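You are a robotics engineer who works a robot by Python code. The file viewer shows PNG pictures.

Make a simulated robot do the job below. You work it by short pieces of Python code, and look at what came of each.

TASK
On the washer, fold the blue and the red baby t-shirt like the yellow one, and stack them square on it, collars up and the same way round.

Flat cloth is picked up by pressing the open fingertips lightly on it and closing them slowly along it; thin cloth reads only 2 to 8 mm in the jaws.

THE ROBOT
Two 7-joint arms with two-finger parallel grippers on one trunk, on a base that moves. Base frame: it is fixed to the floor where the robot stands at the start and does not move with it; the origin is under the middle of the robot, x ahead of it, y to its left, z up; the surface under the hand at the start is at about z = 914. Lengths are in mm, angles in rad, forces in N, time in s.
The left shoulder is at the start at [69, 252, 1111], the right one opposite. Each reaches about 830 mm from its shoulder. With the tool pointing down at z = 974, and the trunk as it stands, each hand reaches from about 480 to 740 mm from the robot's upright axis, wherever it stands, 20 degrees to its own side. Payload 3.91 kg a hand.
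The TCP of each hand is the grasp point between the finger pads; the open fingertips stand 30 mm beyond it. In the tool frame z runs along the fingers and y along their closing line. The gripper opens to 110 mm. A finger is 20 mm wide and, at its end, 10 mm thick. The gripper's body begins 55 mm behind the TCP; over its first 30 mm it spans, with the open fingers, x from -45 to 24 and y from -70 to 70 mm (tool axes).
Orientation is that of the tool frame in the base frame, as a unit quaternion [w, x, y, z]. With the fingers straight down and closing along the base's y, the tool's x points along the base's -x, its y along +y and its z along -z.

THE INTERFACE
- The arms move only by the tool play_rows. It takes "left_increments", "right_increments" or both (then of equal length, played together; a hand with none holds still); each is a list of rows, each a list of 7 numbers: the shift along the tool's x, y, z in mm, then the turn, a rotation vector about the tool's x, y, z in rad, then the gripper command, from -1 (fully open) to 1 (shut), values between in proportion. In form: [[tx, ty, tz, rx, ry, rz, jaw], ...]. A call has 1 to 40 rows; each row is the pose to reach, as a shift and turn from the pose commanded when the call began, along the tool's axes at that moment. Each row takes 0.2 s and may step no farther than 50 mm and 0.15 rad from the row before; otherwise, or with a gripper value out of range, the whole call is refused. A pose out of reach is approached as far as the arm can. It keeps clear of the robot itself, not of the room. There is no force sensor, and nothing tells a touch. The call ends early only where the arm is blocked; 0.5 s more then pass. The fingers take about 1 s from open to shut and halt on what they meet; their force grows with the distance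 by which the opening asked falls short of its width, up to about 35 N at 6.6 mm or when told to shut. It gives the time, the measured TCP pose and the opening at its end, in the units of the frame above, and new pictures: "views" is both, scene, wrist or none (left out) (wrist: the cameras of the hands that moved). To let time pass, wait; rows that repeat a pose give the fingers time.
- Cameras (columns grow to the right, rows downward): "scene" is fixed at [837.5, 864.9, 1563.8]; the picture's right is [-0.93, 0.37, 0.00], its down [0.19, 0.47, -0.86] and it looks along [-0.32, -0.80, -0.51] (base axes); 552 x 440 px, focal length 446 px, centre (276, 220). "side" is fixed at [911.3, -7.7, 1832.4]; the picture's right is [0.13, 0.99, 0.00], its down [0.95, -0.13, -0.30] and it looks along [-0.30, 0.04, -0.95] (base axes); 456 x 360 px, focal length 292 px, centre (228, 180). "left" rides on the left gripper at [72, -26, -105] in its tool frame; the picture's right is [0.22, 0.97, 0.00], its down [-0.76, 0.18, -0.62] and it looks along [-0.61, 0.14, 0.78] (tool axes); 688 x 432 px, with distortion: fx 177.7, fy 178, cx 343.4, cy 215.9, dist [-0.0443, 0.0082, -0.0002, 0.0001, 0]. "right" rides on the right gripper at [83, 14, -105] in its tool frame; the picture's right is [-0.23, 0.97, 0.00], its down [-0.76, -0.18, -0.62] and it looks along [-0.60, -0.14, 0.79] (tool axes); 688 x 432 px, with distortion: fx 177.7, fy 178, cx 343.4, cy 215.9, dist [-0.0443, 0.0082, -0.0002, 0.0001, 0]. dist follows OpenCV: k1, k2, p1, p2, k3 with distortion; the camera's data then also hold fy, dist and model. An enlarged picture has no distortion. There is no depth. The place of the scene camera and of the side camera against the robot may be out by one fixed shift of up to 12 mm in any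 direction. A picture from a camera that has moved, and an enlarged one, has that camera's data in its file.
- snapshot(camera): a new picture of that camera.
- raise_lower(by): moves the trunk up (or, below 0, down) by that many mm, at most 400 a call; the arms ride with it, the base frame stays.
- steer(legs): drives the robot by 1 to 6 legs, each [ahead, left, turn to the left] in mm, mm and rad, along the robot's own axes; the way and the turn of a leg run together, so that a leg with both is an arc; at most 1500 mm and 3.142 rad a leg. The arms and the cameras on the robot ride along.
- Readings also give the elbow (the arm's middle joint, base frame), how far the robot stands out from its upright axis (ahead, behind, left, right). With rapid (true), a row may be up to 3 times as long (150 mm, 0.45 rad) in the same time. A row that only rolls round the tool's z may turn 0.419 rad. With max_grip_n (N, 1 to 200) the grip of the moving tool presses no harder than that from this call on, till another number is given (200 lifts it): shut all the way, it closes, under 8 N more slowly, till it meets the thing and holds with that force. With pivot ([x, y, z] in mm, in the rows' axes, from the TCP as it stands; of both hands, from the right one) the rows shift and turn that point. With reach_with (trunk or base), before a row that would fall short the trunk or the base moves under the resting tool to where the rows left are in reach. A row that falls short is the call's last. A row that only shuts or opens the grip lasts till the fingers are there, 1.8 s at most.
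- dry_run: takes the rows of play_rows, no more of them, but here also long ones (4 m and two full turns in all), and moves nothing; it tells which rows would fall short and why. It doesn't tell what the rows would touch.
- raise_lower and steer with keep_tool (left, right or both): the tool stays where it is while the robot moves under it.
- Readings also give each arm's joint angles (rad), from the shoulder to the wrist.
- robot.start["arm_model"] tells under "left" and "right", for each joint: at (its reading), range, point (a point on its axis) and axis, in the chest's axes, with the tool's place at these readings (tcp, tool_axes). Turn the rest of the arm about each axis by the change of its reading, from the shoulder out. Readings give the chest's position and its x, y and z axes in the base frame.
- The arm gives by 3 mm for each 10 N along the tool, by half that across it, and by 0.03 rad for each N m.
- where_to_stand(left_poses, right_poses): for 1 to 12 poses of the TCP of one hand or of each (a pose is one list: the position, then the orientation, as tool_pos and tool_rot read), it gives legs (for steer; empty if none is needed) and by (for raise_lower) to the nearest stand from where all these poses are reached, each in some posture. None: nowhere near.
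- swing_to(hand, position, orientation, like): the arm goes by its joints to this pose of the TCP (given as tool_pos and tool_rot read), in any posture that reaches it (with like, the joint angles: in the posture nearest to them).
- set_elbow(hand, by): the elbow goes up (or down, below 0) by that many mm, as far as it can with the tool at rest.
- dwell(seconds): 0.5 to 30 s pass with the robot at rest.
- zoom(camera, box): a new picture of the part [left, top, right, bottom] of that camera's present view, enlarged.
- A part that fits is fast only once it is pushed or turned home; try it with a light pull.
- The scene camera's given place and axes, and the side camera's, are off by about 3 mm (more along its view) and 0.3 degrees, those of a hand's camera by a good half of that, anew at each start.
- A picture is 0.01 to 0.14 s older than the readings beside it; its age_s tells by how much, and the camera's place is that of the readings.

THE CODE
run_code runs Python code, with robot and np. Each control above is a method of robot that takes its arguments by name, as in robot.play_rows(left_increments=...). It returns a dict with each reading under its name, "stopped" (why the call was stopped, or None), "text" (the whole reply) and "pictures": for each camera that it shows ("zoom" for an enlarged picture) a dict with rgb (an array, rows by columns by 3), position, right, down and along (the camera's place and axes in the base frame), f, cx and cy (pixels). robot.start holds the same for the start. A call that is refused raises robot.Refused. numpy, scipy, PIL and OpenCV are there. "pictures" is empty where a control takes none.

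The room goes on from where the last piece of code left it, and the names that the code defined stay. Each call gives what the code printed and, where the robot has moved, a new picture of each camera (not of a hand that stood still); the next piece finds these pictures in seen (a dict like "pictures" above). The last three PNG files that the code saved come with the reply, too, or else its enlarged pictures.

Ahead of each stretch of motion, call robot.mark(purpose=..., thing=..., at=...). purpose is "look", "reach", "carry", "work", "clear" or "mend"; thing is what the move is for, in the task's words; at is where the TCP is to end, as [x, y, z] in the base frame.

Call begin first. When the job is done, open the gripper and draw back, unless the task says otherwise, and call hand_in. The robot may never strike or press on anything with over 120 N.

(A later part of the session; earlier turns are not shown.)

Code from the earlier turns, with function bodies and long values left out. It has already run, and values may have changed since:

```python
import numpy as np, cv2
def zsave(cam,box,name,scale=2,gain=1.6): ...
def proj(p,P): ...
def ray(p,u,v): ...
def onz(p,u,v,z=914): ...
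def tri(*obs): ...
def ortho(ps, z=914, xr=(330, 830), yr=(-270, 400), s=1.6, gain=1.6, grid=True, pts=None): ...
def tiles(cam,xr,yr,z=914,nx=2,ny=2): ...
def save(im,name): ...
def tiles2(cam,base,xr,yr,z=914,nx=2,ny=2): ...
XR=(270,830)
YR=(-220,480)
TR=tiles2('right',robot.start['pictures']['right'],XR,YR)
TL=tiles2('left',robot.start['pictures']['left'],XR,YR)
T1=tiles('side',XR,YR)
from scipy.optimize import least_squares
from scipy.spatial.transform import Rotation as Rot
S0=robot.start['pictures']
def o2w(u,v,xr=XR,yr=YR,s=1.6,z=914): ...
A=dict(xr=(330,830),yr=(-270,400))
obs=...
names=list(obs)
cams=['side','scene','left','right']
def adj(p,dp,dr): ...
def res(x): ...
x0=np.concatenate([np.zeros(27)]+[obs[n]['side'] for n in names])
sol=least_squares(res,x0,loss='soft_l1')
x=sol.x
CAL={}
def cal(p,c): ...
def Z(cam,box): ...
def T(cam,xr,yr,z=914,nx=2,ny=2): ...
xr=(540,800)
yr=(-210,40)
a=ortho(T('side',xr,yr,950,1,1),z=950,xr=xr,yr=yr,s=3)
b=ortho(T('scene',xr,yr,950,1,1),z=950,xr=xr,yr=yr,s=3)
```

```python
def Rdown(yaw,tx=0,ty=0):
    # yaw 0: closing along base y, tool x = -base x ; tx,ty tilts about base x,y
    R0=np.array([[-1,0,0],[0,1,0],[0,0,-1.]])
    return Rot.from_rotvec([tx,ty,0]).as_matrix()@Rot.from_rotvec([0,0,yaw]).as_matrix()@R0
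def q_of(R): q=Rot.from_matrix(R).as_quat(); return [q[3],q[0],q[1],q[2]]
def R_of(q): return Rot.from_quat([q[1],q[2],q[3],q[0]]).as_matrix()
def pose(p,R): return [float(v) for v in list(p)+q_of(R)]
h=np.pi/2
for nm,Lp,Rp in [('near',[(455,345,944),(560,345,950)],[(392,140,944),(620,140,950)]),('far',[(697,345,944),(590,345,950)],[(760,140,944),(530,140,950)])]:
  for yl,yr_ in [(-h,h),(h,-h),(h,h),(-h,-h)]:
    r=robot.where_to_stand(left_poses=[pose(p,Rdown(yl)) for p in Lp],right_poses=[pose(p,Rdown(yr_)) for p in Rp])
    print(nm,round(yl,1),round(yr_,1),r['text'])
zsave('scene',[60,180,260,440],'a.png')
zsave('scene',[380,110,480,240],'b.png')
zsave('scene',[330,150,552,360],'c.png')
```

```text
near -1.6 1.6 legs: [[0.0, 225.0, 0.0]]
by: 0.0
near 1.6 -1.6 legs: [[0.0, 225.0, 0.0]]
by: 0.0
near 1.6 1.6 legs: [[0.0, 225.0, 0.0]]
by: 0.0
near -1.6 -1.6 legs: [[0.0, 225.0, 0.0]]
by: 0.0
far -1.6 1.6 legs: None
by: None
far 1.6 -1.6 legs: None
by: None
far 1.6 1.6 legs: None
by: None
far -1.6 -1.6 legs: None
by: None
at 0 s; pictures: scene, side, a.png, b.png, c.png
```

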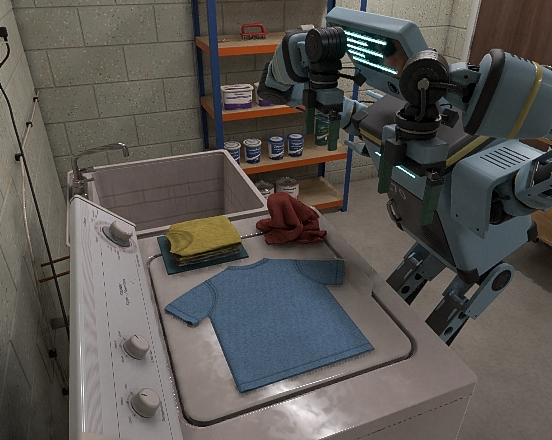

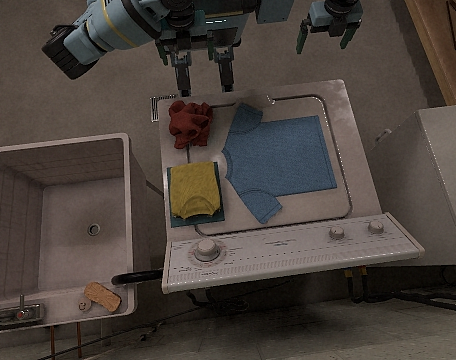

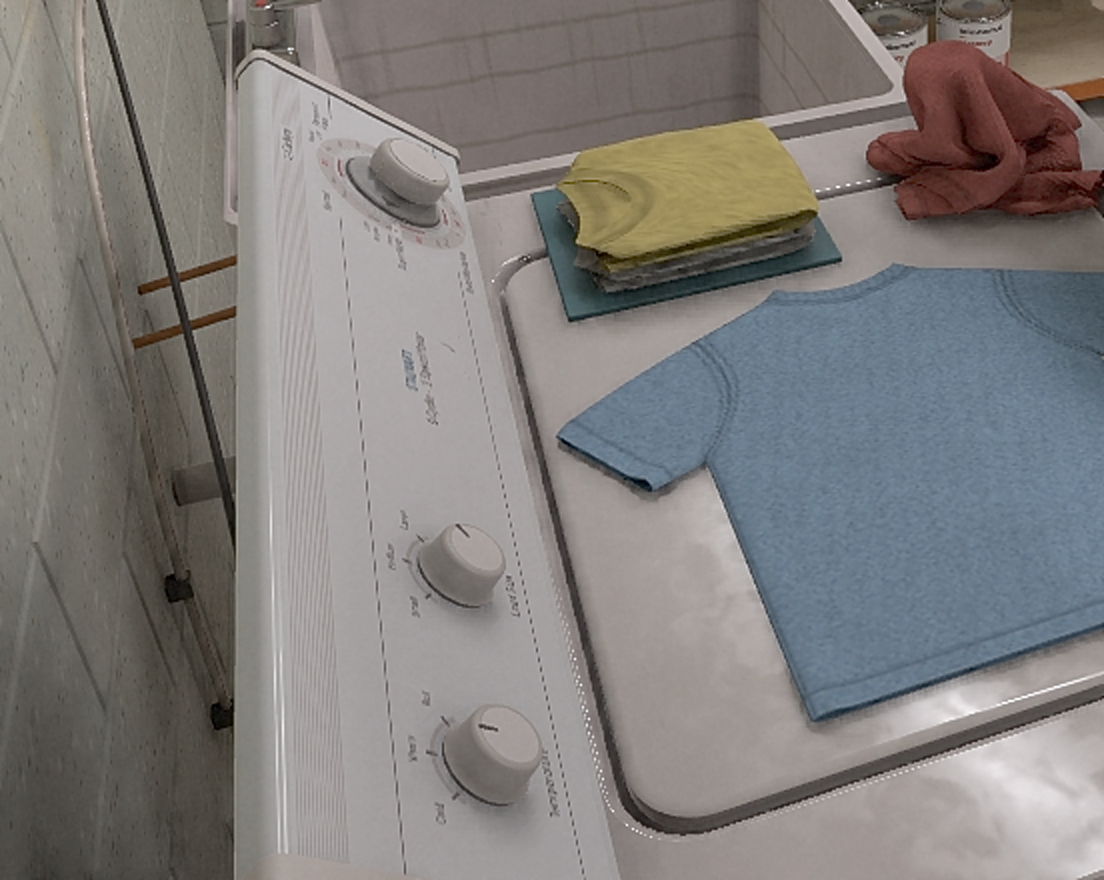

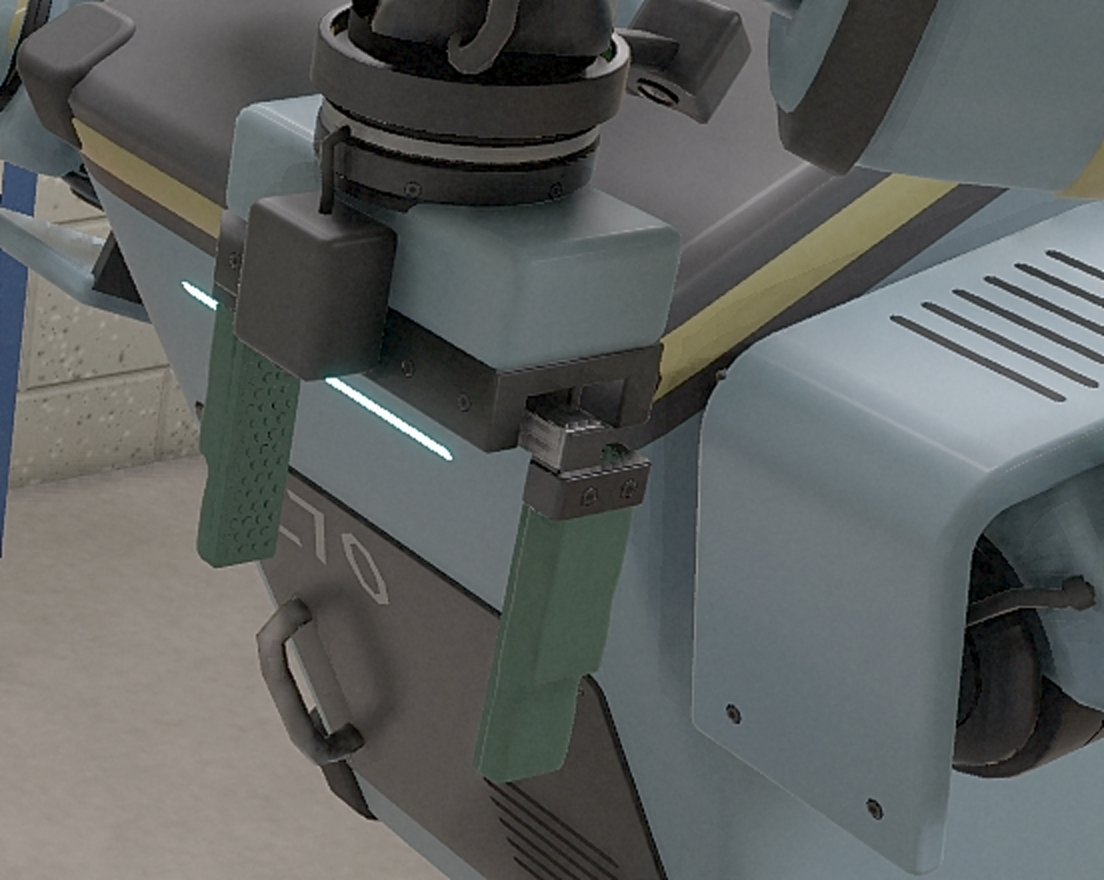

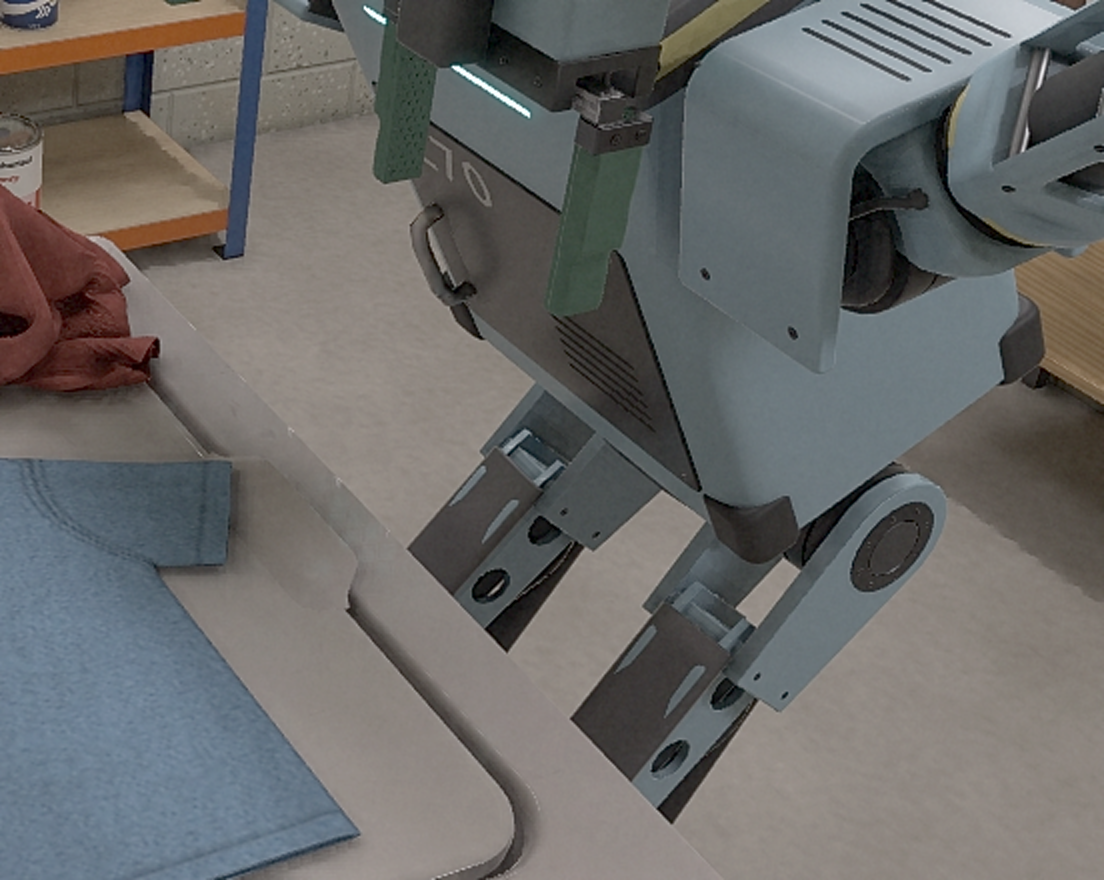

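```python
AM=robot.start['arm_model']
def fk(hand,q,chest=None):
    m=AM[hand]; R=np.eye(3); t=np.zeros(3); pts=[]
    for i in range(7):
        a=np.array(m['axis'][i]); p=np.array(m['point'][i]); Ri=Rot.from_rotvec(a/np.linalg.norm(a)*(q[i]-m['at'][i])).as_matrix()
        pts.append(R@p+t)
        t=R@(p-Ri@p)+t; R=R@Ri
    P=R@np.array(m['tcp'])+t; Rt=R@np.array(m['tool_axes']).T
    cp,cR=chest
    return cR@P+cp,cR@Rt,[cR@p+cp for p in pts]
def chest_of(r): return np.array(r['chest position']),np.array(r['chest axes']).T
C0=chest_of(robot.start)
for hd in('left','right'):
    P,R,pts=fk(hd,robot.start[hd+'_joint angles'],C0); print(P.round(1),R.round(2),np.round(pts))
def ik(hand,P,R,chest,q0,n=1):
    rg=np.array(AM[hand]['range']); best=None
    for k in range(n):
        qs=np.clip(q0 if k==0 else np.random.uniform(rg[:,0],rg[:,1]),rg[:,0]+0.03,rg[:,1]-0.03)
        def f(q):
            p,r,_=fk(hand,q,chest); return np.concatenate([(p-P),200*Rot.from_matrix(r@R.T).as_rotvec(),0.3*(q-qs)])
        s=least_squares(f,qs,bounds=(rg[:,0]+0.02,rg[:,1]-0.02),max_nfev=60); e=np.linalg.norm(s.fun[:6])
        if best is None or e<best[0]: best=(e,s.x)
        if e<1: break
    return best
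for x_ in (700,720,740,760,780):
  for y_ in (140,):
    r=robot.where_to_stand(right_poses=[pose((x_,y_,944),Rdown(h))]); print('R',x_,r['text'].replace('\n',' '))
    r=robot.where_to_stand(right_poses=[pose((x_,y_,944),Rdown(h))],left_poses=[pose((690,345,944),Rdown(-h))]); print('both',x_,r['text'].replace('\n',' '))
```

```text
[ 384.   313.2 1208.5] [[-1.   -0.   -0.  ]
 [-0.    1.   -0.01]
 [ 0.   -0.01 -1.  ]] [[  69.  182. 1111.]
 [  69.  252. 1111.]
 [  83.  328. 1174.]
 [ 140.  492. 1332.]
 [ 226.  447. 1368.]
 [ 384.  314. 1398.]
 [ 384.  314. 1343.]]
[ 364.1  -47.2 1200.9] [[-1.   -0.   -0.01]
 [-0.    1.   -0.  ]
 [ 0.01 -0.   -1.  ]] [[  69. -182. 1111.]
 [  69. -252. 1111.]
 [ 158. -280. 1147.]
 [ 367. -319. 1246.]
 [ 385. -234. 1302.]
 [ 365.  -46. 1391.]
 [ 365.  -47. 1336.]]
R 700 legs: [[0.0, 0.0, 1.047]] by: 0.0
both 700 legs: None by: None
R 720 legs: [[0.0, 0.0, 1.047]] by: 0.0
both 720 legs: None by: None
R 740 legs: [[0.0, 75.0, 0.0], [0.0, 0.0, 1.047]] by: 0.0
both 740 legs: None by: None
R 760 legs: [[0.0, 150.0, 0.0], [0.0, 0.0, 1.047]] by: 0.0
both 760 legs: None by: None
R 780 legs: [[0.0, 150.0, 0.0], [0.0, 0.0, 1.047]] by: 0.0
both 780 legs: None by: None
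at 0 s; pictures: scene, side
```

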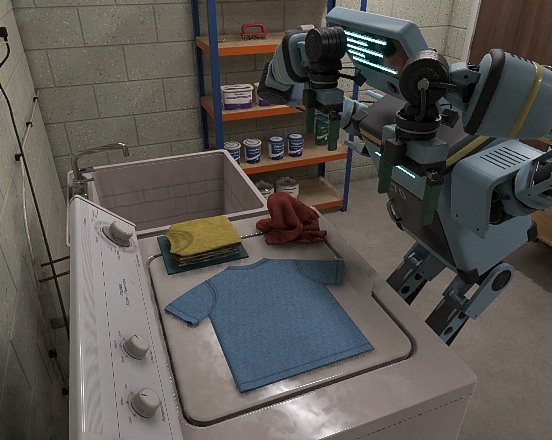

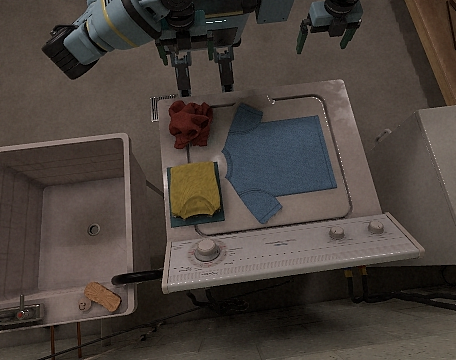

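```python
pk=cal(zsave('side',[140,0,290,115],'a.png',gain=2.0),'side')
pk2=cal(zsave('side',[155,200,435,300],'b.png',gain=2.0),'side')
pk3=zsave('right',[260,0,420,100],'c.png',gain=2.0)
```

```text
at 0 s; pictures: a.png, b.png, c.png
```

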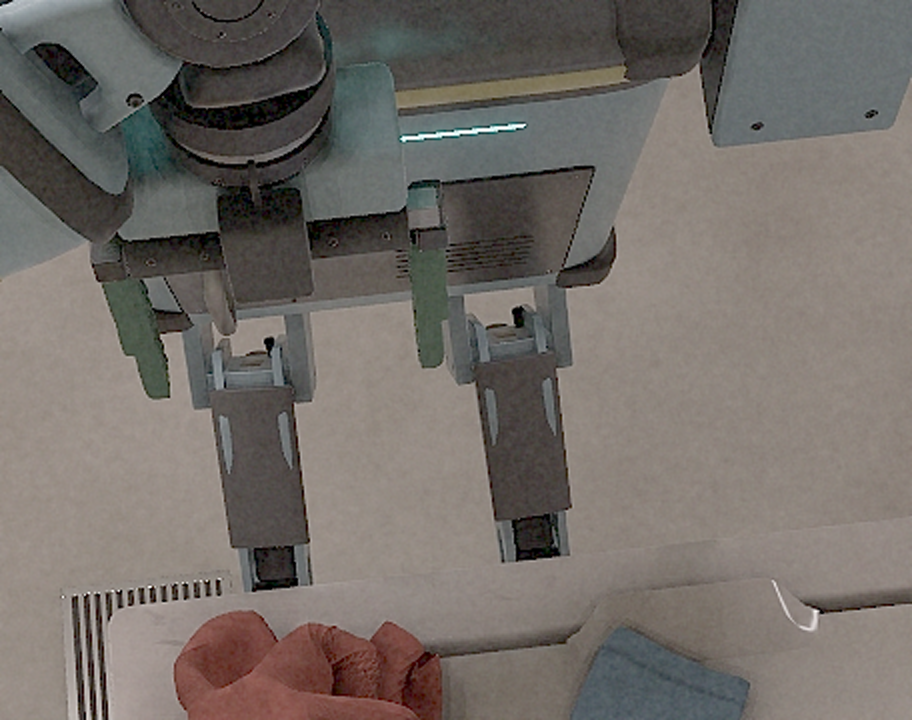

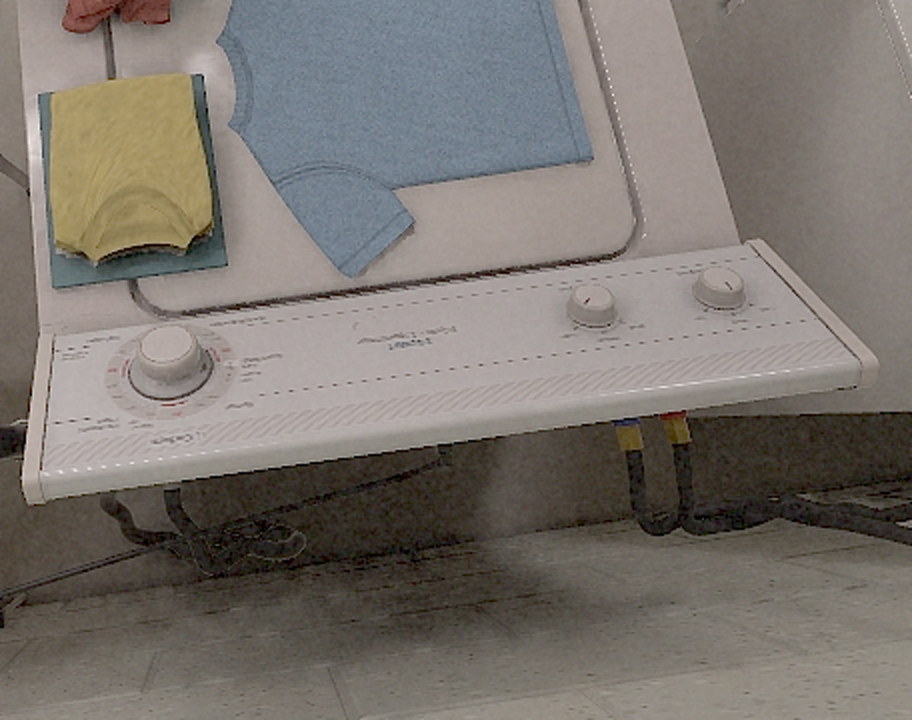

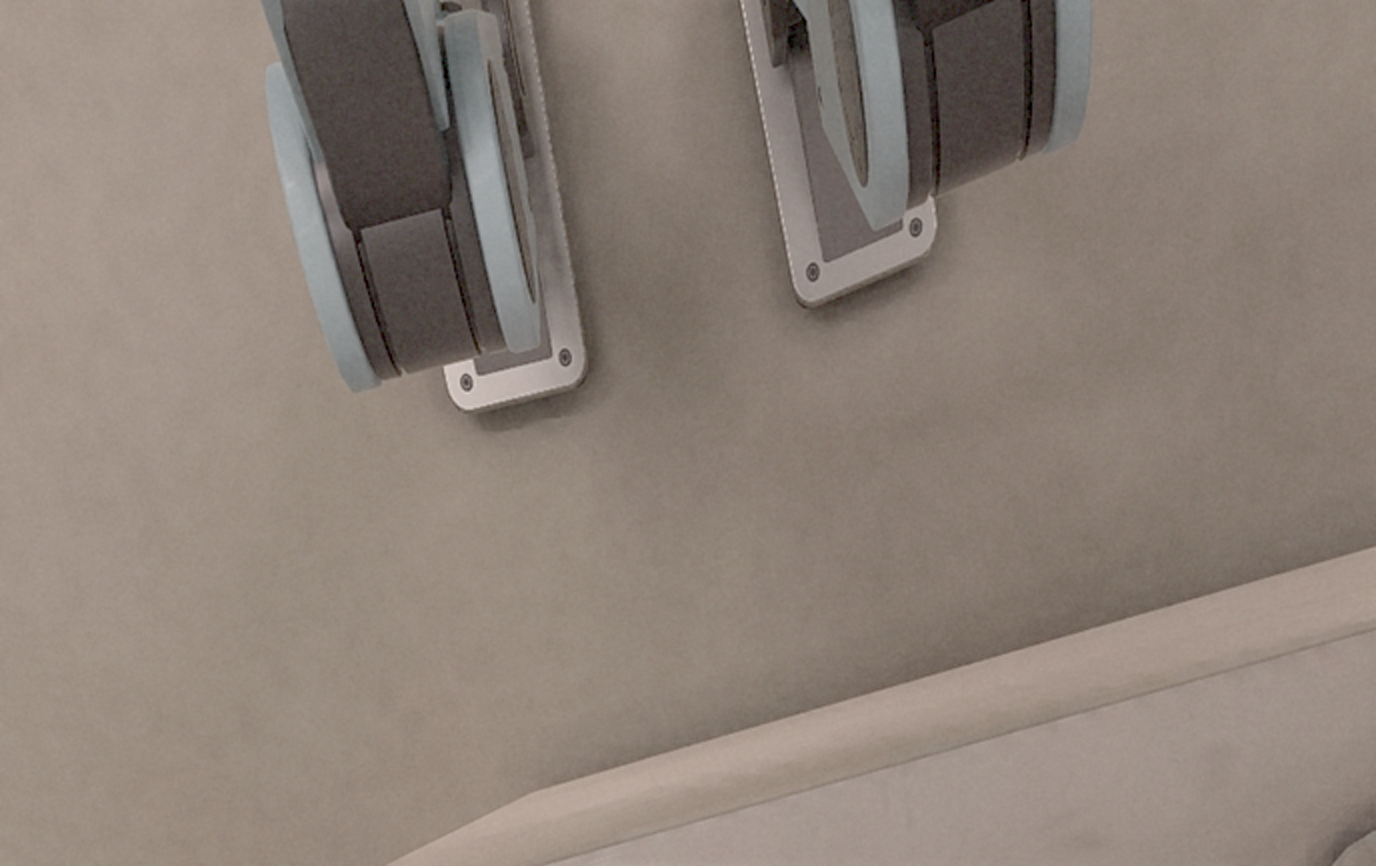

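```python
print('toe',onz(pk3,470/2,410/2,15),onz(pk3,585/2,380/2,15),onz(pk3,810/2,305/2,15),onz(pk3,935/2,250/2,15))
pL=zsave('left',[255,0,350,45],'a.png',gain=2.0)
for z in (350,400,450,500): print(z,'knee',onz(pk3,360/2,392/2,z).round(),onz(pk3,525/2,352/2,z).round(),onz(pk3,885/2,228/2,z).round(),onz(pk3,1075/2,145/2,z).round())
ps=Z('scene',[60,180,260,440])
print('knob2',tri((ps,469/2,553/2),(pk2,591/2,301/2)),'knob3',tri((ps,500/2,738/2),(pk2,719/2,283/2)),'knob1',tri((ps,414/2,160/2),(pk2,167/2,348/2)))
print('panel foot',tri((ps,458/2,155/2),(pk2,52/2,335/2)),'top',tri((ps,255/2,58/2),(pk2,42/2,482/2)))
# chest front
ps2=Z('scene',[330,150,552,360])
print('chest',tri((ps2,620/2,252/2),(pk,594/2,167/2)),'thigh',tri((ps2,640/2,778/2),(pk,570/2,508/2)))
```

```text
toe [  96.00462133 -164.57698966   15.        ] [ 99.93084032 -86.56921705  15.        ] [100.2625772   63.14144453  15.        ] [ 94.73170313 144.09496605  15.        ]
350 knee [ 126. -181.  350.] [131. -98. 350.] [131.  76. 350.] [126. 164. 350.]
400 knee [ 134. -173.  400.] [139. -95. 400.] [139.  71. 400.] [134. 153. 400.]
450 knee [ 142. -165.  450.] [147. -91. 450.] [147.  65. 450.] [142. 143. 450.]
500 knee [ 150. -158.  500.] [155. -88. 500.] [155.  59. 500.] [150. 133. 500.]
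knob2 (array([ 852.7,  295.4, 1018.1]), [0.6, 0.6]) knob3 (array([ 852.9,  406.9, 1018.4]), [1.2, 1.2]) knob1 (array([ 844. ,  -64. , 1031.1]), [0.4, 0.4])
panel foot (array([ 813.4, -168.1,  968.8]), [0.7, 0.7]) top (array([ 932.5, -164.4, 1075.9]), [0.7, 0.7])
chest (array([ 124.8,  124.7, 1024. ]), [1.2, 1.2]) thigh (array([ 17.3, 133.8, 566.9]), [7.4, 7.4])
at 0 s; pictures: a.png
```

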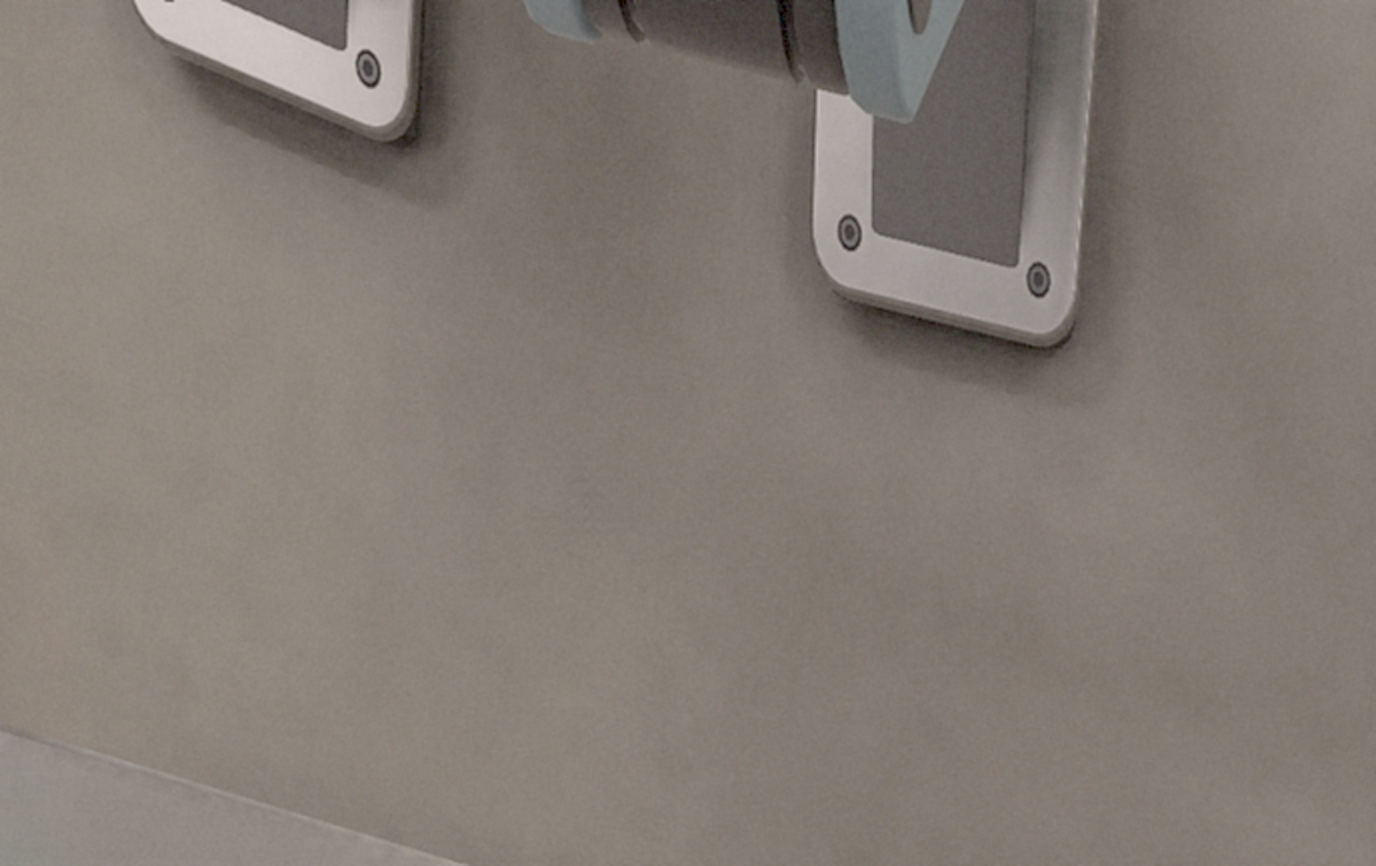

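```python
from scipy.spatial.transform import Slerp
from scipy.interpolate import PchipInterpolator
last=robot.start
CMD={}; JAW={'left':-1.,'right':-1.}
def sync(r,hands=('left','right')):
    for hd in hands: CMD[hd]=(np.array(r[hd+'_tool_pos'],float),R_of(r[hd+'_tool_rot']))
sync(last)
def jaw(w): return float(np.clip(1-2*w/110.,-1,1))
def torows(hd,poses):
    P0,R0=CMD[hd]
    return [[float(v) for v in list(R0.T@(np.array(P)-P0))+list(Rot.from_matrix(R0.T@R).as_rotvec())+[j]] for P,R,j in poses]
def dry(L=None,Rr=None):
    kw={}
    if L: kw['left_increments']=torows('left',L)
    if Rr: kw['right_increments']=torows('right',Rr)
    return robot.dry_run(**kw)
for fw in (60,90):
  sh=np.array([fw,235,0.])
  for nm,Lp,Rp in [('near',[(455,345,1000),(455,345,944),(560,345,950)],[(392,140,1000),(392,140,944),(620,140,950)]),('far',[(697,345,1000),(697,345,944),(590,345,950)],[(760,140,1000),(760,140,944),(530,140,950)])]:
    for yl,yr_ in [(-h,h),(h,-h)]:
        r=dry([(np.array(p)-sh,Rdown(yl),0) for p in Lp],[(np.array(p)-sh,Rdown(yr_),0) for p in Rp])
        print(fw,nm,round(yl,1),round(yr_,1),r['text'],'\n')
```

```text
60 near -1.6 1.6 left hand would fall short: row 3 (row 3: joint 2 at its end (1 is at the shoulder); short by 53.0 mm and 0.0 rad; another posture of the arm reaches the last pose; with reach_with the robot looks for a place from which the rows are in reach)
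right hand would fall short: row 3 (row 3: joint 7 at its end (1 is at the shoulder); short by 201.0 mm and 0.0 rad; another posture of the arm reaches the last pose; with reach_with the robot looks for a place from which the rows are in reach) 

60 near 1.6 -1.6 left hand would fall short: row 1, 2, 3 (row 1: joint 2, 7 at its end (1 is at the shoulder); short by 3.0 mm and 0.017 rad; another posture of the arm reaches the last pose; with reach_with the robot looks for a place from which the rows are in reach) 

60 far -1.6 1.6 left hand would fall short: row 1, 2, 3 (row 1: joint 2 at its end (1 is at the shoulder); short by 136.0 mm and 0.559 rad; another posture of the arm reaches the last pose; with reach_with the robot looks for a place from which the rows are in reach)
right hand would fall short: row 1, 2, 3 (row 1: joint 7 at its end (1 is at the shoulder); short by 163.0 mm and 0.663 rad; another posture of the arm reaches the last pose; with reach_with the robot looks for a place from which the rows are in reach) 

60 far 1.6 -1.6 left hand would fall short: row 1, 2, 3 (row 1: joint 2 at its end (1 is at the shoulder); short by 135.0 mm and 0.559 rad; another posture of the arm reaches the last pose; with reach_with the robot looks for a place from which the rows are in reach)
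right hand would fall short: row 1, 2 (row 1: the arm is stretched; short by 16.0 mm and 0.052 rad; another posture of the arm reaches the last pose; with reach_with the robot looks for a place from which the rows are in reach) 

90 near -1.6 1.6 left hand would fall short: row 3 (row 3: joint 2 at its end (1 is at the shoulder); short by 30.0 mm and 0.0 rad; another posture of the arm reaches the last pose; with reach_with the robot looks for a place from which the rows are in reach)
right hand would fall short: row 3 (row 3: joint 7 at its end (1 is at the shoulder); short by 171.0 mm and 0.0 rad; another posture of the arm reaches the last pose; with reach_with the robot looks for a place from which the rows are in reach) 

90 near 1.6 -1.6 left hand would fall short: row 1, 2, 3 (row 1: joint 2, 7 at its end (1 is at the shoulder); short by 9.0 mm and 0.052 rad; another posture of the arm reaches the last pose; with reach_with the robot looks for a place from which the rows are in reach) 

90 far -1.6 1.6 left hand would fall short: row 1, 2, 3 (row 1: joint 2 at its end (1 is at the shoulder); short by 112.0 mm and 0.489 rad; another posture of the arm reaches the last pose; with reach_with the robot looks for a place from which the rows are in reach)
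right hand would fall short: row 1, 2, 3 (row 1: joint 6, 7 at its end (1 is at the shoulder); short by 143.0 mm and 0.611 rad; another posture of the arm reaches the last pose; with reach_with the robot looks for a place from which the rows are in reach) 

90 far 1.6 -1.6 left hand would fall short: row 1, 2, 3 (row 1: joint 2 at its end (1 is at the shoulder); short by 111.0 mm and 0.489 rad; another posture of the arm reaches the last pose; with reach_with the robot looks for a place from which the rows are in reach)
at 0 s; pictures: scene, side
```

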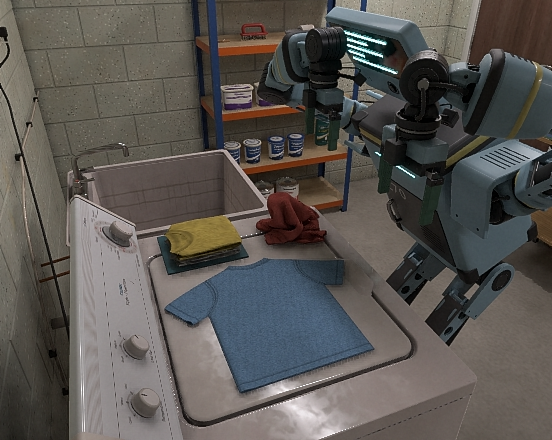

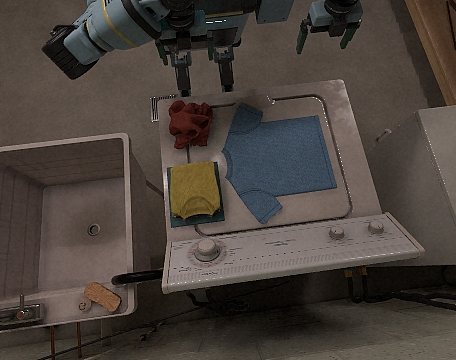

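```python
np.set_printoptions(precision=2,suppress=True,linewidth=160)
def chest_at(bx,by,th=0,dz=0):
    Rz=Rot.from_rotvec([0,0,th]).as_matrix(); return Rz@C0[0]+np.array([bx,by,dz]),Rz@C0[1]
Cb=chest_at(90,235)
for hd,seeds,pts in [('left',[[2.0,0.6,1.3,1.7,1.2,1.7,1.5],[2.0,0.6,1.3,1.7,-1.9,-1.7,-1.5],[2.0,0.6,1.3,1.7,1.2,-1.7,-1.5],[2.0,0.6,1.3,1.7,-1.9,1.7,1.5]],[(455,345,1000),(455,345,944),(560,345,950),(697,345,944)]),
                     ('right',[[2.0,0.6,-1.3,1.7,-1.2,1.7,0]],[(392,140,1000),(392,140,944),(620,140,950),(760,140,944)])]:
  for s in seeds:
    for yaw in (-h,0,h):
        q=np.array(s,float); print(hd,s,round(yaw,1))
        for p in pts:
            e,q=ik(hd,np.array(p),Rdown(yaw),Cb,q); print('   ',p,round(e,1),q,fk(hd,q,Cb)[2][3].round())
```

```text
left [2.0, 0.6, 1.3, 1.7, 1.2, 1.7, 1.5] -1.6
    (455, 345, 1000) 176.9 [ 2.95 -0.38  2.55  2.17  1.14  1.36  0.37] [ 381.  379. 1336.]
    (455, 345, 944) 171.6 [ 2.95 -0.38  2.55  2.37  1.33  1.23  0.1 ] [ 381.  379. 1336.]
    (560, 345, 950) 150.0 [ 2.62 -0.38  2.55  1.37  0.98  1.52  1.  ] [ 441.  379. 1253.]
    (697, 345, 944) 56.4 [ 2.35 -0.38  2.55  0.6   0.72  1.55  1.58] [ 469.  379. 1172.]
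left [2.0, 0.6, 1.3, 1.7, 1.2, 1.7, 1.5] 0
    (455, 345, 1000) 176.9 [ 2.95 -0.38  2.55  2.17  1.14  1.36  1.94] [ 381.  379. 1336.]
    (455, 345, 944) 171.6 [ 2.95 -0.38  2.55  2.37  1.33  1.23  1.67] [ 381.  379. 1336.]
    (560, 345, 950) 150.0 [ 2.62 -0.38  2.55  1.37  0.98  1.52  2.57] [ 441.  379. 1253.]
    (697, 345, 944) 60.3 [ 2.41 -0.38  2.55  0.74  0.8   1.49  2.98] [ 465.  379. 1189.]
left [2.0, 0.6, 1.3, 1.7, 1.2, 1.7, 1.5] 1.6
    (455, 345, 1000) 183.6 [ 2.95 -0.38  2.55  2.46  1.47  1.28  2.98] [ 381.  379. 1336.]
    (455, 345, 944) 173.5 [ 2.95 -0.38  2.55  2.49  1.48  1.21  2.98] [ 381.  379. 1336.]
    (560, 345, 950) 186.1 [ 2.81 -0.38  2.55  2.15  1.57  1.25  2.98] [ 409.  379. 1304.]
    (697, 345, 944) 194.8 [ 2.63 -0.38  2.55  1.72  1.73  1.12  2.98] [ 440.  379. 1254.]
left [2.0, 0.6, 1.3, 1.7, -1.9, -1.7, -1.5] -1.6
    (455, 345, 1000) 176.8 [ 2.95 -0.38  2.55  2.17 -2.   -1.36 -2.77] [ 381.  379. 1336.]
    (455, 345, 944) 171.6 [ 2.95 -0.38  2.55  2.34 -1.85 -1.23 -2.98] [ 381.  379. 1336.]
    (560, 345, 950) 149.9 [ 2.62 -0.38  2.55  1.37 -2.16 -1.51 -2.14] [ 441.  379. 1253.]
    (697, 345, 944) 56.4 [ 2.35 -0.38  2.55  0.6  -2.42 -1.55 -1.56] [ 469.  379. 1172.]
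left [2.0, 0.6, 1.3, 1.7, -1.9, -1.7, -1.5] 0
    (455, 345, 1000) 176.8 [ 2.95 -0.38  2.55  2.17 -2.   -1.36 -1.2 ] [ 381.  379. 1336.]
    (455, 345, 944) 171.5 [ 2.95 -0.38  2.55  2.37 -1.81 -1.23 -1.48] [ 381.  379. 1336.]
    (560, 345, 950) 150.0 [ 2.62 -0.38  2.55  1.37 -2.16 -1.51 -0.57] [ 441.  379. 1253.]
    (697, 345, 944) 56.4 [ 2.35 -0.38  2.55  0.6  -2.42 -1.55  0.01] [ 469.  379. 1172.]
left [2.0, 0.6, 1.3, 1.7, -1.9, -1.7, -1.5] 1.6
    (455, 345, 1000) 176.9 [ 2.95 -0.38  2.55  2.17 -2.   -1.36  0.37] [ 381.  379. 1336.]
    (455, 345, 944) 171.6 [ 2.95 -0.38  2.55  2.37 -1.81 -1.23  0.1 ] [ 381.  379. 1336.]
    (560, 345, 950) 150.0 [ 2.62 -0.38  2.55  1.37 -2.16 -1.52  1.  ] [ 441.  379. 1253.]
    (697, 345, 944) 56.4 [ 2.35 -0.38  2.55  0.59 -2.42 -1.55  1.58] [ 469.  379. 1172.]
left [2.0, 0.6, 1.3, 1.7, 1.2, -1.7, -1.5] -1.6
    (455, 345, 1000) 0.0 [ 1.87  0.51 -1.08  2.23  1.67 -1.99  0.12] [ 459.  626. 1063.]
    (455, 345, 944) 0.0 [ 1.77  0.55 -1.17  2.26  1.51 -1.92  0.08] [ 447.  636. 1032.]
    (560, 345, 950) 0.0 [ 1.83  0.5  -1.19  1.88  1.44 -1.89 -0.25] [ 458.  622. 1048.]
    (697, 345, 944) 0.0 [ 1.94  0.3  -1.25  1.23  1.35 -1.79 -0.69] [ 483.  559. 1074.]
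left [2.0, 0.6, 1.3, 1.7, 1.2, -1.7, -1.5] 0
    (455, 345, 1000) 0.0 [ 1.87  0.51 -1.08  2.23  1.67 -1.99  1.69] [ 459.  626. 1063.]
    (455, 345, 944) 0.0 [ 1.77  0.55 -1.17  2.26  1.51 -1.92  1.65] [ 447.  636. 1032.]
    (560, 345, 950) 0.0 [ 1.83  0.5  -1.19  1.88  1.44 -1.89  1.32] [ 458.  622. 1048.]
    (697, 345, 944) 0.0 [ 1.94  0.3  -1.25  1.23  1.35 -1.79  0.88] [ 483.  559. 1074.]
left [2.0, 0.6, 1.3, 1.7, 1.2, -1.7, -1.5] 1.6
    (455, 345, 1000) 156.9 [ 0.51 -0.38 -0.6   2.49 -0.78 -1.99  1.53] [184. 347. 808.]
    (455, 345, 944) 125.0 [ 0.42 -0.38 -0.53  2.49 -0.69 -1.99  1.53] [158. 349. 806.]
    (560, 345, 950) 118.9 [ 0.83 -0.38 -0.25  2.11 -0.46 -1.99  1.57] [286. 356. 830.]
    (697, 345, 944) 54.5 [ 1.65 -0.38  0.23  0.9  -0.42 -1.99  1.63] [ 455.  370. 1008.]
left [2.0, 0.6, 1.3, 1.7, -1.9, 1.7, 1.5] -1.6
    (455, 345, 1000) 0.0 [ 2.88  0.47 -2.14  2.23 -1.04  1.09  2.98] [ 385.  616. 1320.]
    (455, 345, 944) 0.0 [ 2.91  0.32 -2.36  2.26 -1.08  0.81  2.98] [ 392.  571. 1335.]
    (560, 345, 950) 0.0 [ 2.76  0.32 -2.34  1.88 -1.    0.98  2.69] [ 422.  571. 1298.]
    (697, 345, 944) 0.0 [ 2.51  0.19 -2.28  1.23 -0.92  1.19  2.33] [ 468.  528. 1231.]
left [2.0, 0.6, 1.3, 1.7, -1.9, 1.7, 1.5] 0
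    (455, 345, 1000) 205.4 [ 0.59 -0.25 -0.02  2.49 -2.84  1.99  2.98] [217. 405. 792.]
    (455, 345, 944) 177.0 [ 0.49 -0.23 -0.01  2.49 -2.84  1.99  2.98] [183. 411. 786.]
    (560, 345, 950) 167.8 [ 0.86 -0.15 -0.03  2.14 -2.84  1.99  2.98] [301. 437. 812.]
    (697, 345, 944) 100.6 [ 2.08 -0.19 -0.23  0.05 -2.84  1.83  2.98] [ 484.  418. 1141.]
left [2.0, 0.6, 1.3, 1.7, -1.9, 1.7, 1.5] 1.6
    (455, 345, 1000) 366.5 [ 0.67 -0.38  0.56  2.49 -2.84  1.99  2.98] [236. 378. 804.]
    (455, 345, 944) 347.1 [ 0.56 -0.38  0.56  2.49 -2.84  1.99  2.98] [201. 378. 798.]
    (560, 345, 950) 349.0 [ 0.81 -0.38  0.59  2.31 -2.84  1.99  2.98] [276. 379. 817.]
    (697, 345, 944) 343.9 [ 1.19 -0.38  0.74  1.61 -2.84  1.65  2.98] [376. 382. 879.]
right [2.0, 0.6, -1.3, 1.7, -1.2, 1.7, 0] -1.6
    (392, 140, 1000) 0.0 [ 2.13  0.52 -1.32  2.39 -1.33  1.72  0.33] [ 462. -156. 1136.]
    (392, 140, 944) 0.0 [ 2.03  0.53 -1.43  2.42 -1.51  1.68  0.33] [ 461. -159. 1100.]
    (620, 140, 950) 0.0 [ 2.06  0.43 -1.46  1.61 -1.58  1.67 -0.4 ] [ 473. -130. 1109.]
    (760, 140, 944) 0.0 [ 2.09  0.08 -1.5   0.7  -1.62  1.63 -0.95] [ 493.  -14. 1117.]
right [2.0, 0.6, -1.3, 1.7, -1.2, 1.7, 0] 0
    (392, 140, 1000) 0.0 [ 2.02  0.48 -1.21  2.39 -1.36  1.83 -1.22] [ 467. -147. 1104.]
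    (392, 140, 944) 0.0 [ 1.91  0.51 -1.33  2.42 -1.54  1.79 -1.24] [ 461. -154. 1068.]
    (620, 140, 950) 0.0 [ 1.99  0.42 -1.36  1.61 -1.65  1.74 -1.97] [ 474. -127. 1089.]
    (760, 140, 944) 0.0 [ 2.06  0.08 -1.41  0.7  -1.7   1.66 -2.52] [ 493.  -13. 1110.]
right [2.0, 0.6, -1.3, 1.7, -1.2, 1.7, 0] 1.6
    (392, 140, 1000) 20.2 [ 2.95  0.42 -2.13  2.33 -0.92  1.    2.98] [ 373. -130. 1341.]
    (392, 140, 944) 21.3 [ 2.95  0.26 -2.32  2.36 -0.96  0.75  2.98] [ 385.  -82. 1348.]
    (620, 140, 950) 0.0 [ 2.67  0.23 -2.34  1.61 -0.91  1.05  2.53] [ 443.  -72. 1278.]
    (760, 140, 944) 0.0 [ 2.34 -0.   -2.28  0.7  -0.85  1.36  2.1 ] [ 485.    6. 1178.]
at 0 s; pictures: none, as the robot has not moved
```

```python
def show(r):
    print({k:(np.round(r[k],3).tolist() if k.endswith(('rot','angles')) else r[k]) for k in r if k not in('text','pictures','chest axes','stands out')})
robot.mark(purpose='reach',thing='blue t-shirt',at=[469,548,1208])
last=robot.steer(legs=[[85,235,0]]); show(last); sync(last)
```

```text
{'stopped': "stopped in leg 1: the robot was blocked (the scanner: something stands in the base's way); the commanded pose is now the measured one", 't': 3.7, 'left_tool_pos': [403.2, 366.7, 1208.6], 'left_tool_rot': [0.0, -0.001, 1.0, -0.003], 'left_width': 109.9, 'left_joint angles': [0.29, 2.279, 0.738, 1.859, 2.372, -1.714, 0.7], 'left_elbow': [158.9, 545.1, 1333.0], 'right_tool_pos': [383.1, 6.6, 1201.6], 'right_tool_rot': [-0.003, -0.002, 1.0, -0.002], 'right_width': 109.9, 'right_joint angles': [2.464, 0.283, -1.119, 1.749, -1.047, 2.016, -1.47], 'right_elbow': [386.0, -265.1, 1247.0], 'trunk travel left (down, up)': [-375.0, 139.0], 'robot x, y, heading': [17.6, 53.7, -0.0], 'chest position': [70.7, 53.7, 1120.3], 'stopped in leg 1': "the robot was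 blocked (the scanner: something stands in the base's way); the commanded pose is now the measured one"}
at 4 s; pictures: scene, right, left, side
```

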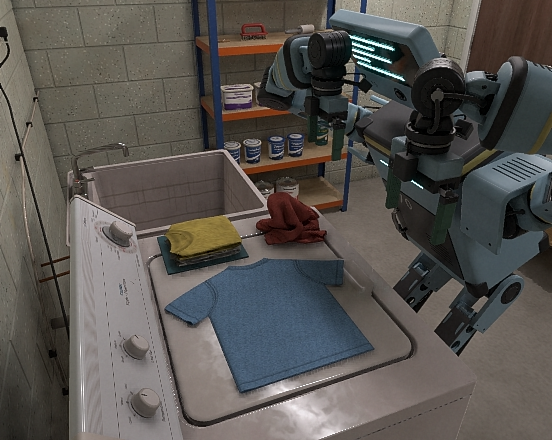

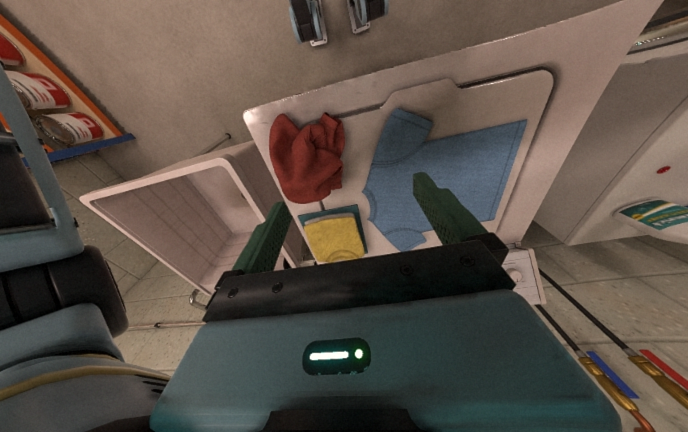

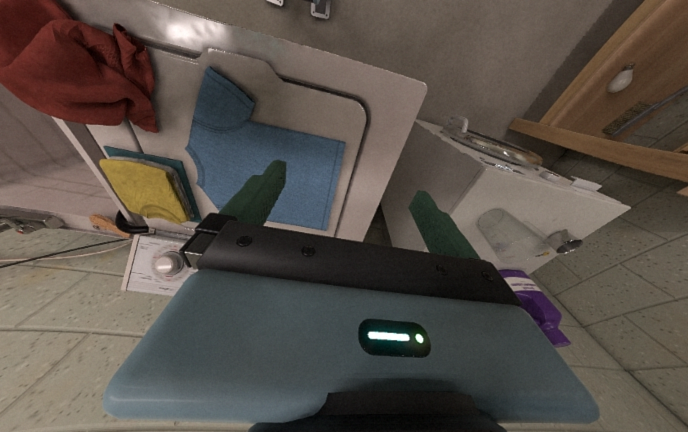

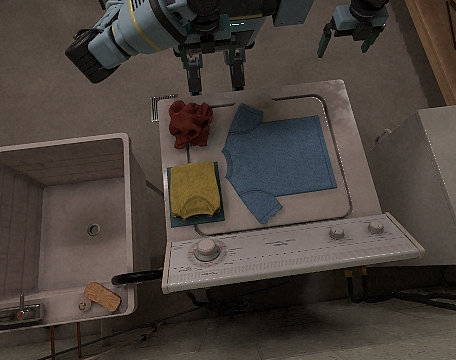

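```python
robot.mark(purpose='reach',thing='blue t-shirt',at=[393,548,1208])
last=robot.steer(legs=[[-10,181,0]]); show(last); sync(last)
```

```text
{'stopped': None, 't': 6.3, 'left_tool_pos': [393.7, 548.4, 1208.8], 'left_tool_rot': [0.0, 0.0, 1.0, -0.003], 'left_width': 109.9, 'left_joint angles': [0.29, 2.279, 0.738, 1.859, 2.372, -1.714, 0.7], 'left_elbow': [150.1, 726.9, 1333.0], 'right_tool_pos': [372.8, 188.1, 1201.7], 'right_tool_rot': [-0.003, -0.001, 1.0, -0.002], 'right_width': 109.9, 'right_joint angles': [2.464, 0.283, -1.119, 1.749, -1.047, 2.016, -1.47], 'right_elbow': [375.1, -84.1, 1246.9], 'trunk travel left (down, up)': [-375.0, 139.0], 'robot x, y, heading': [8.1, 240.5, 0.0], 'chest position': [60.4, 235.7, 1120.3]}
at 6 s; pictures: scene, right, left, side
```

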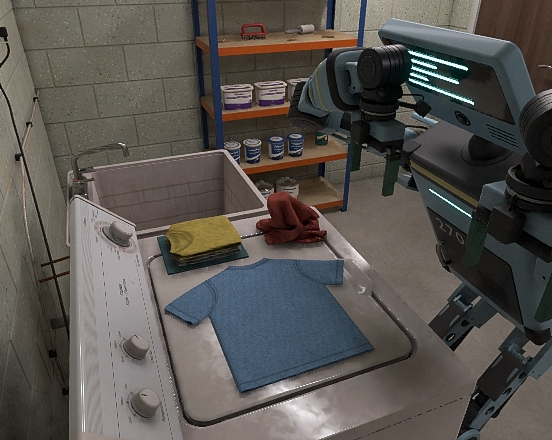

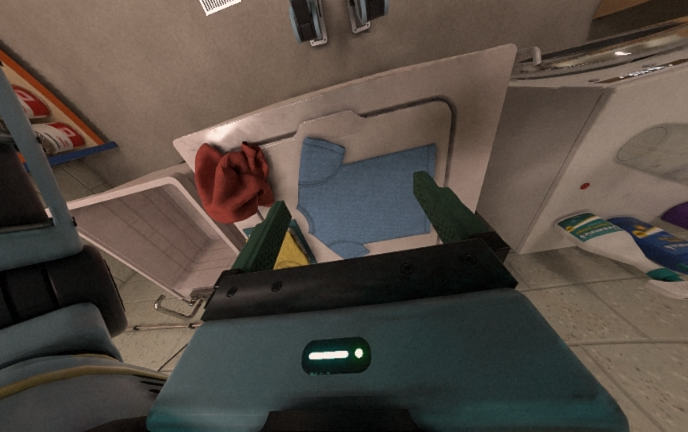

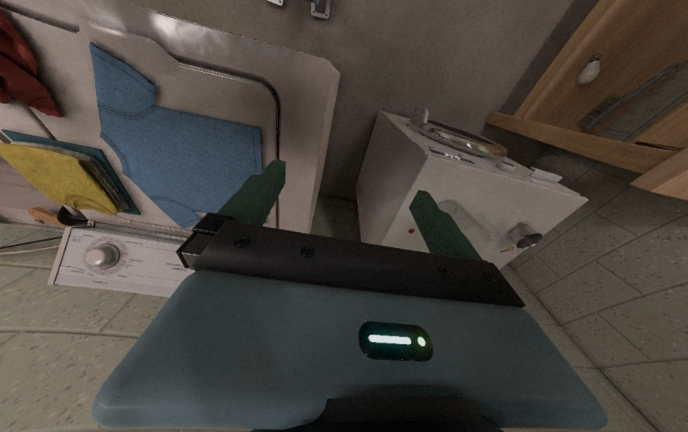

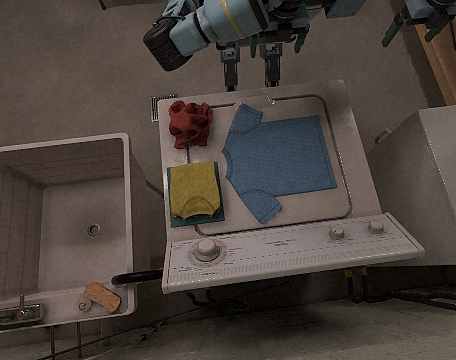

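```python
p1=zsave('right',[285,105,375,175],'a.png')
p2=cal(zsave('scene',[305,240,385,305],'b.png'),'scene')
p3=zsave('left',[70,10,190,115],'c.png')
```

```text
at 6 s; pictures: a.png, b.png, c.png
```

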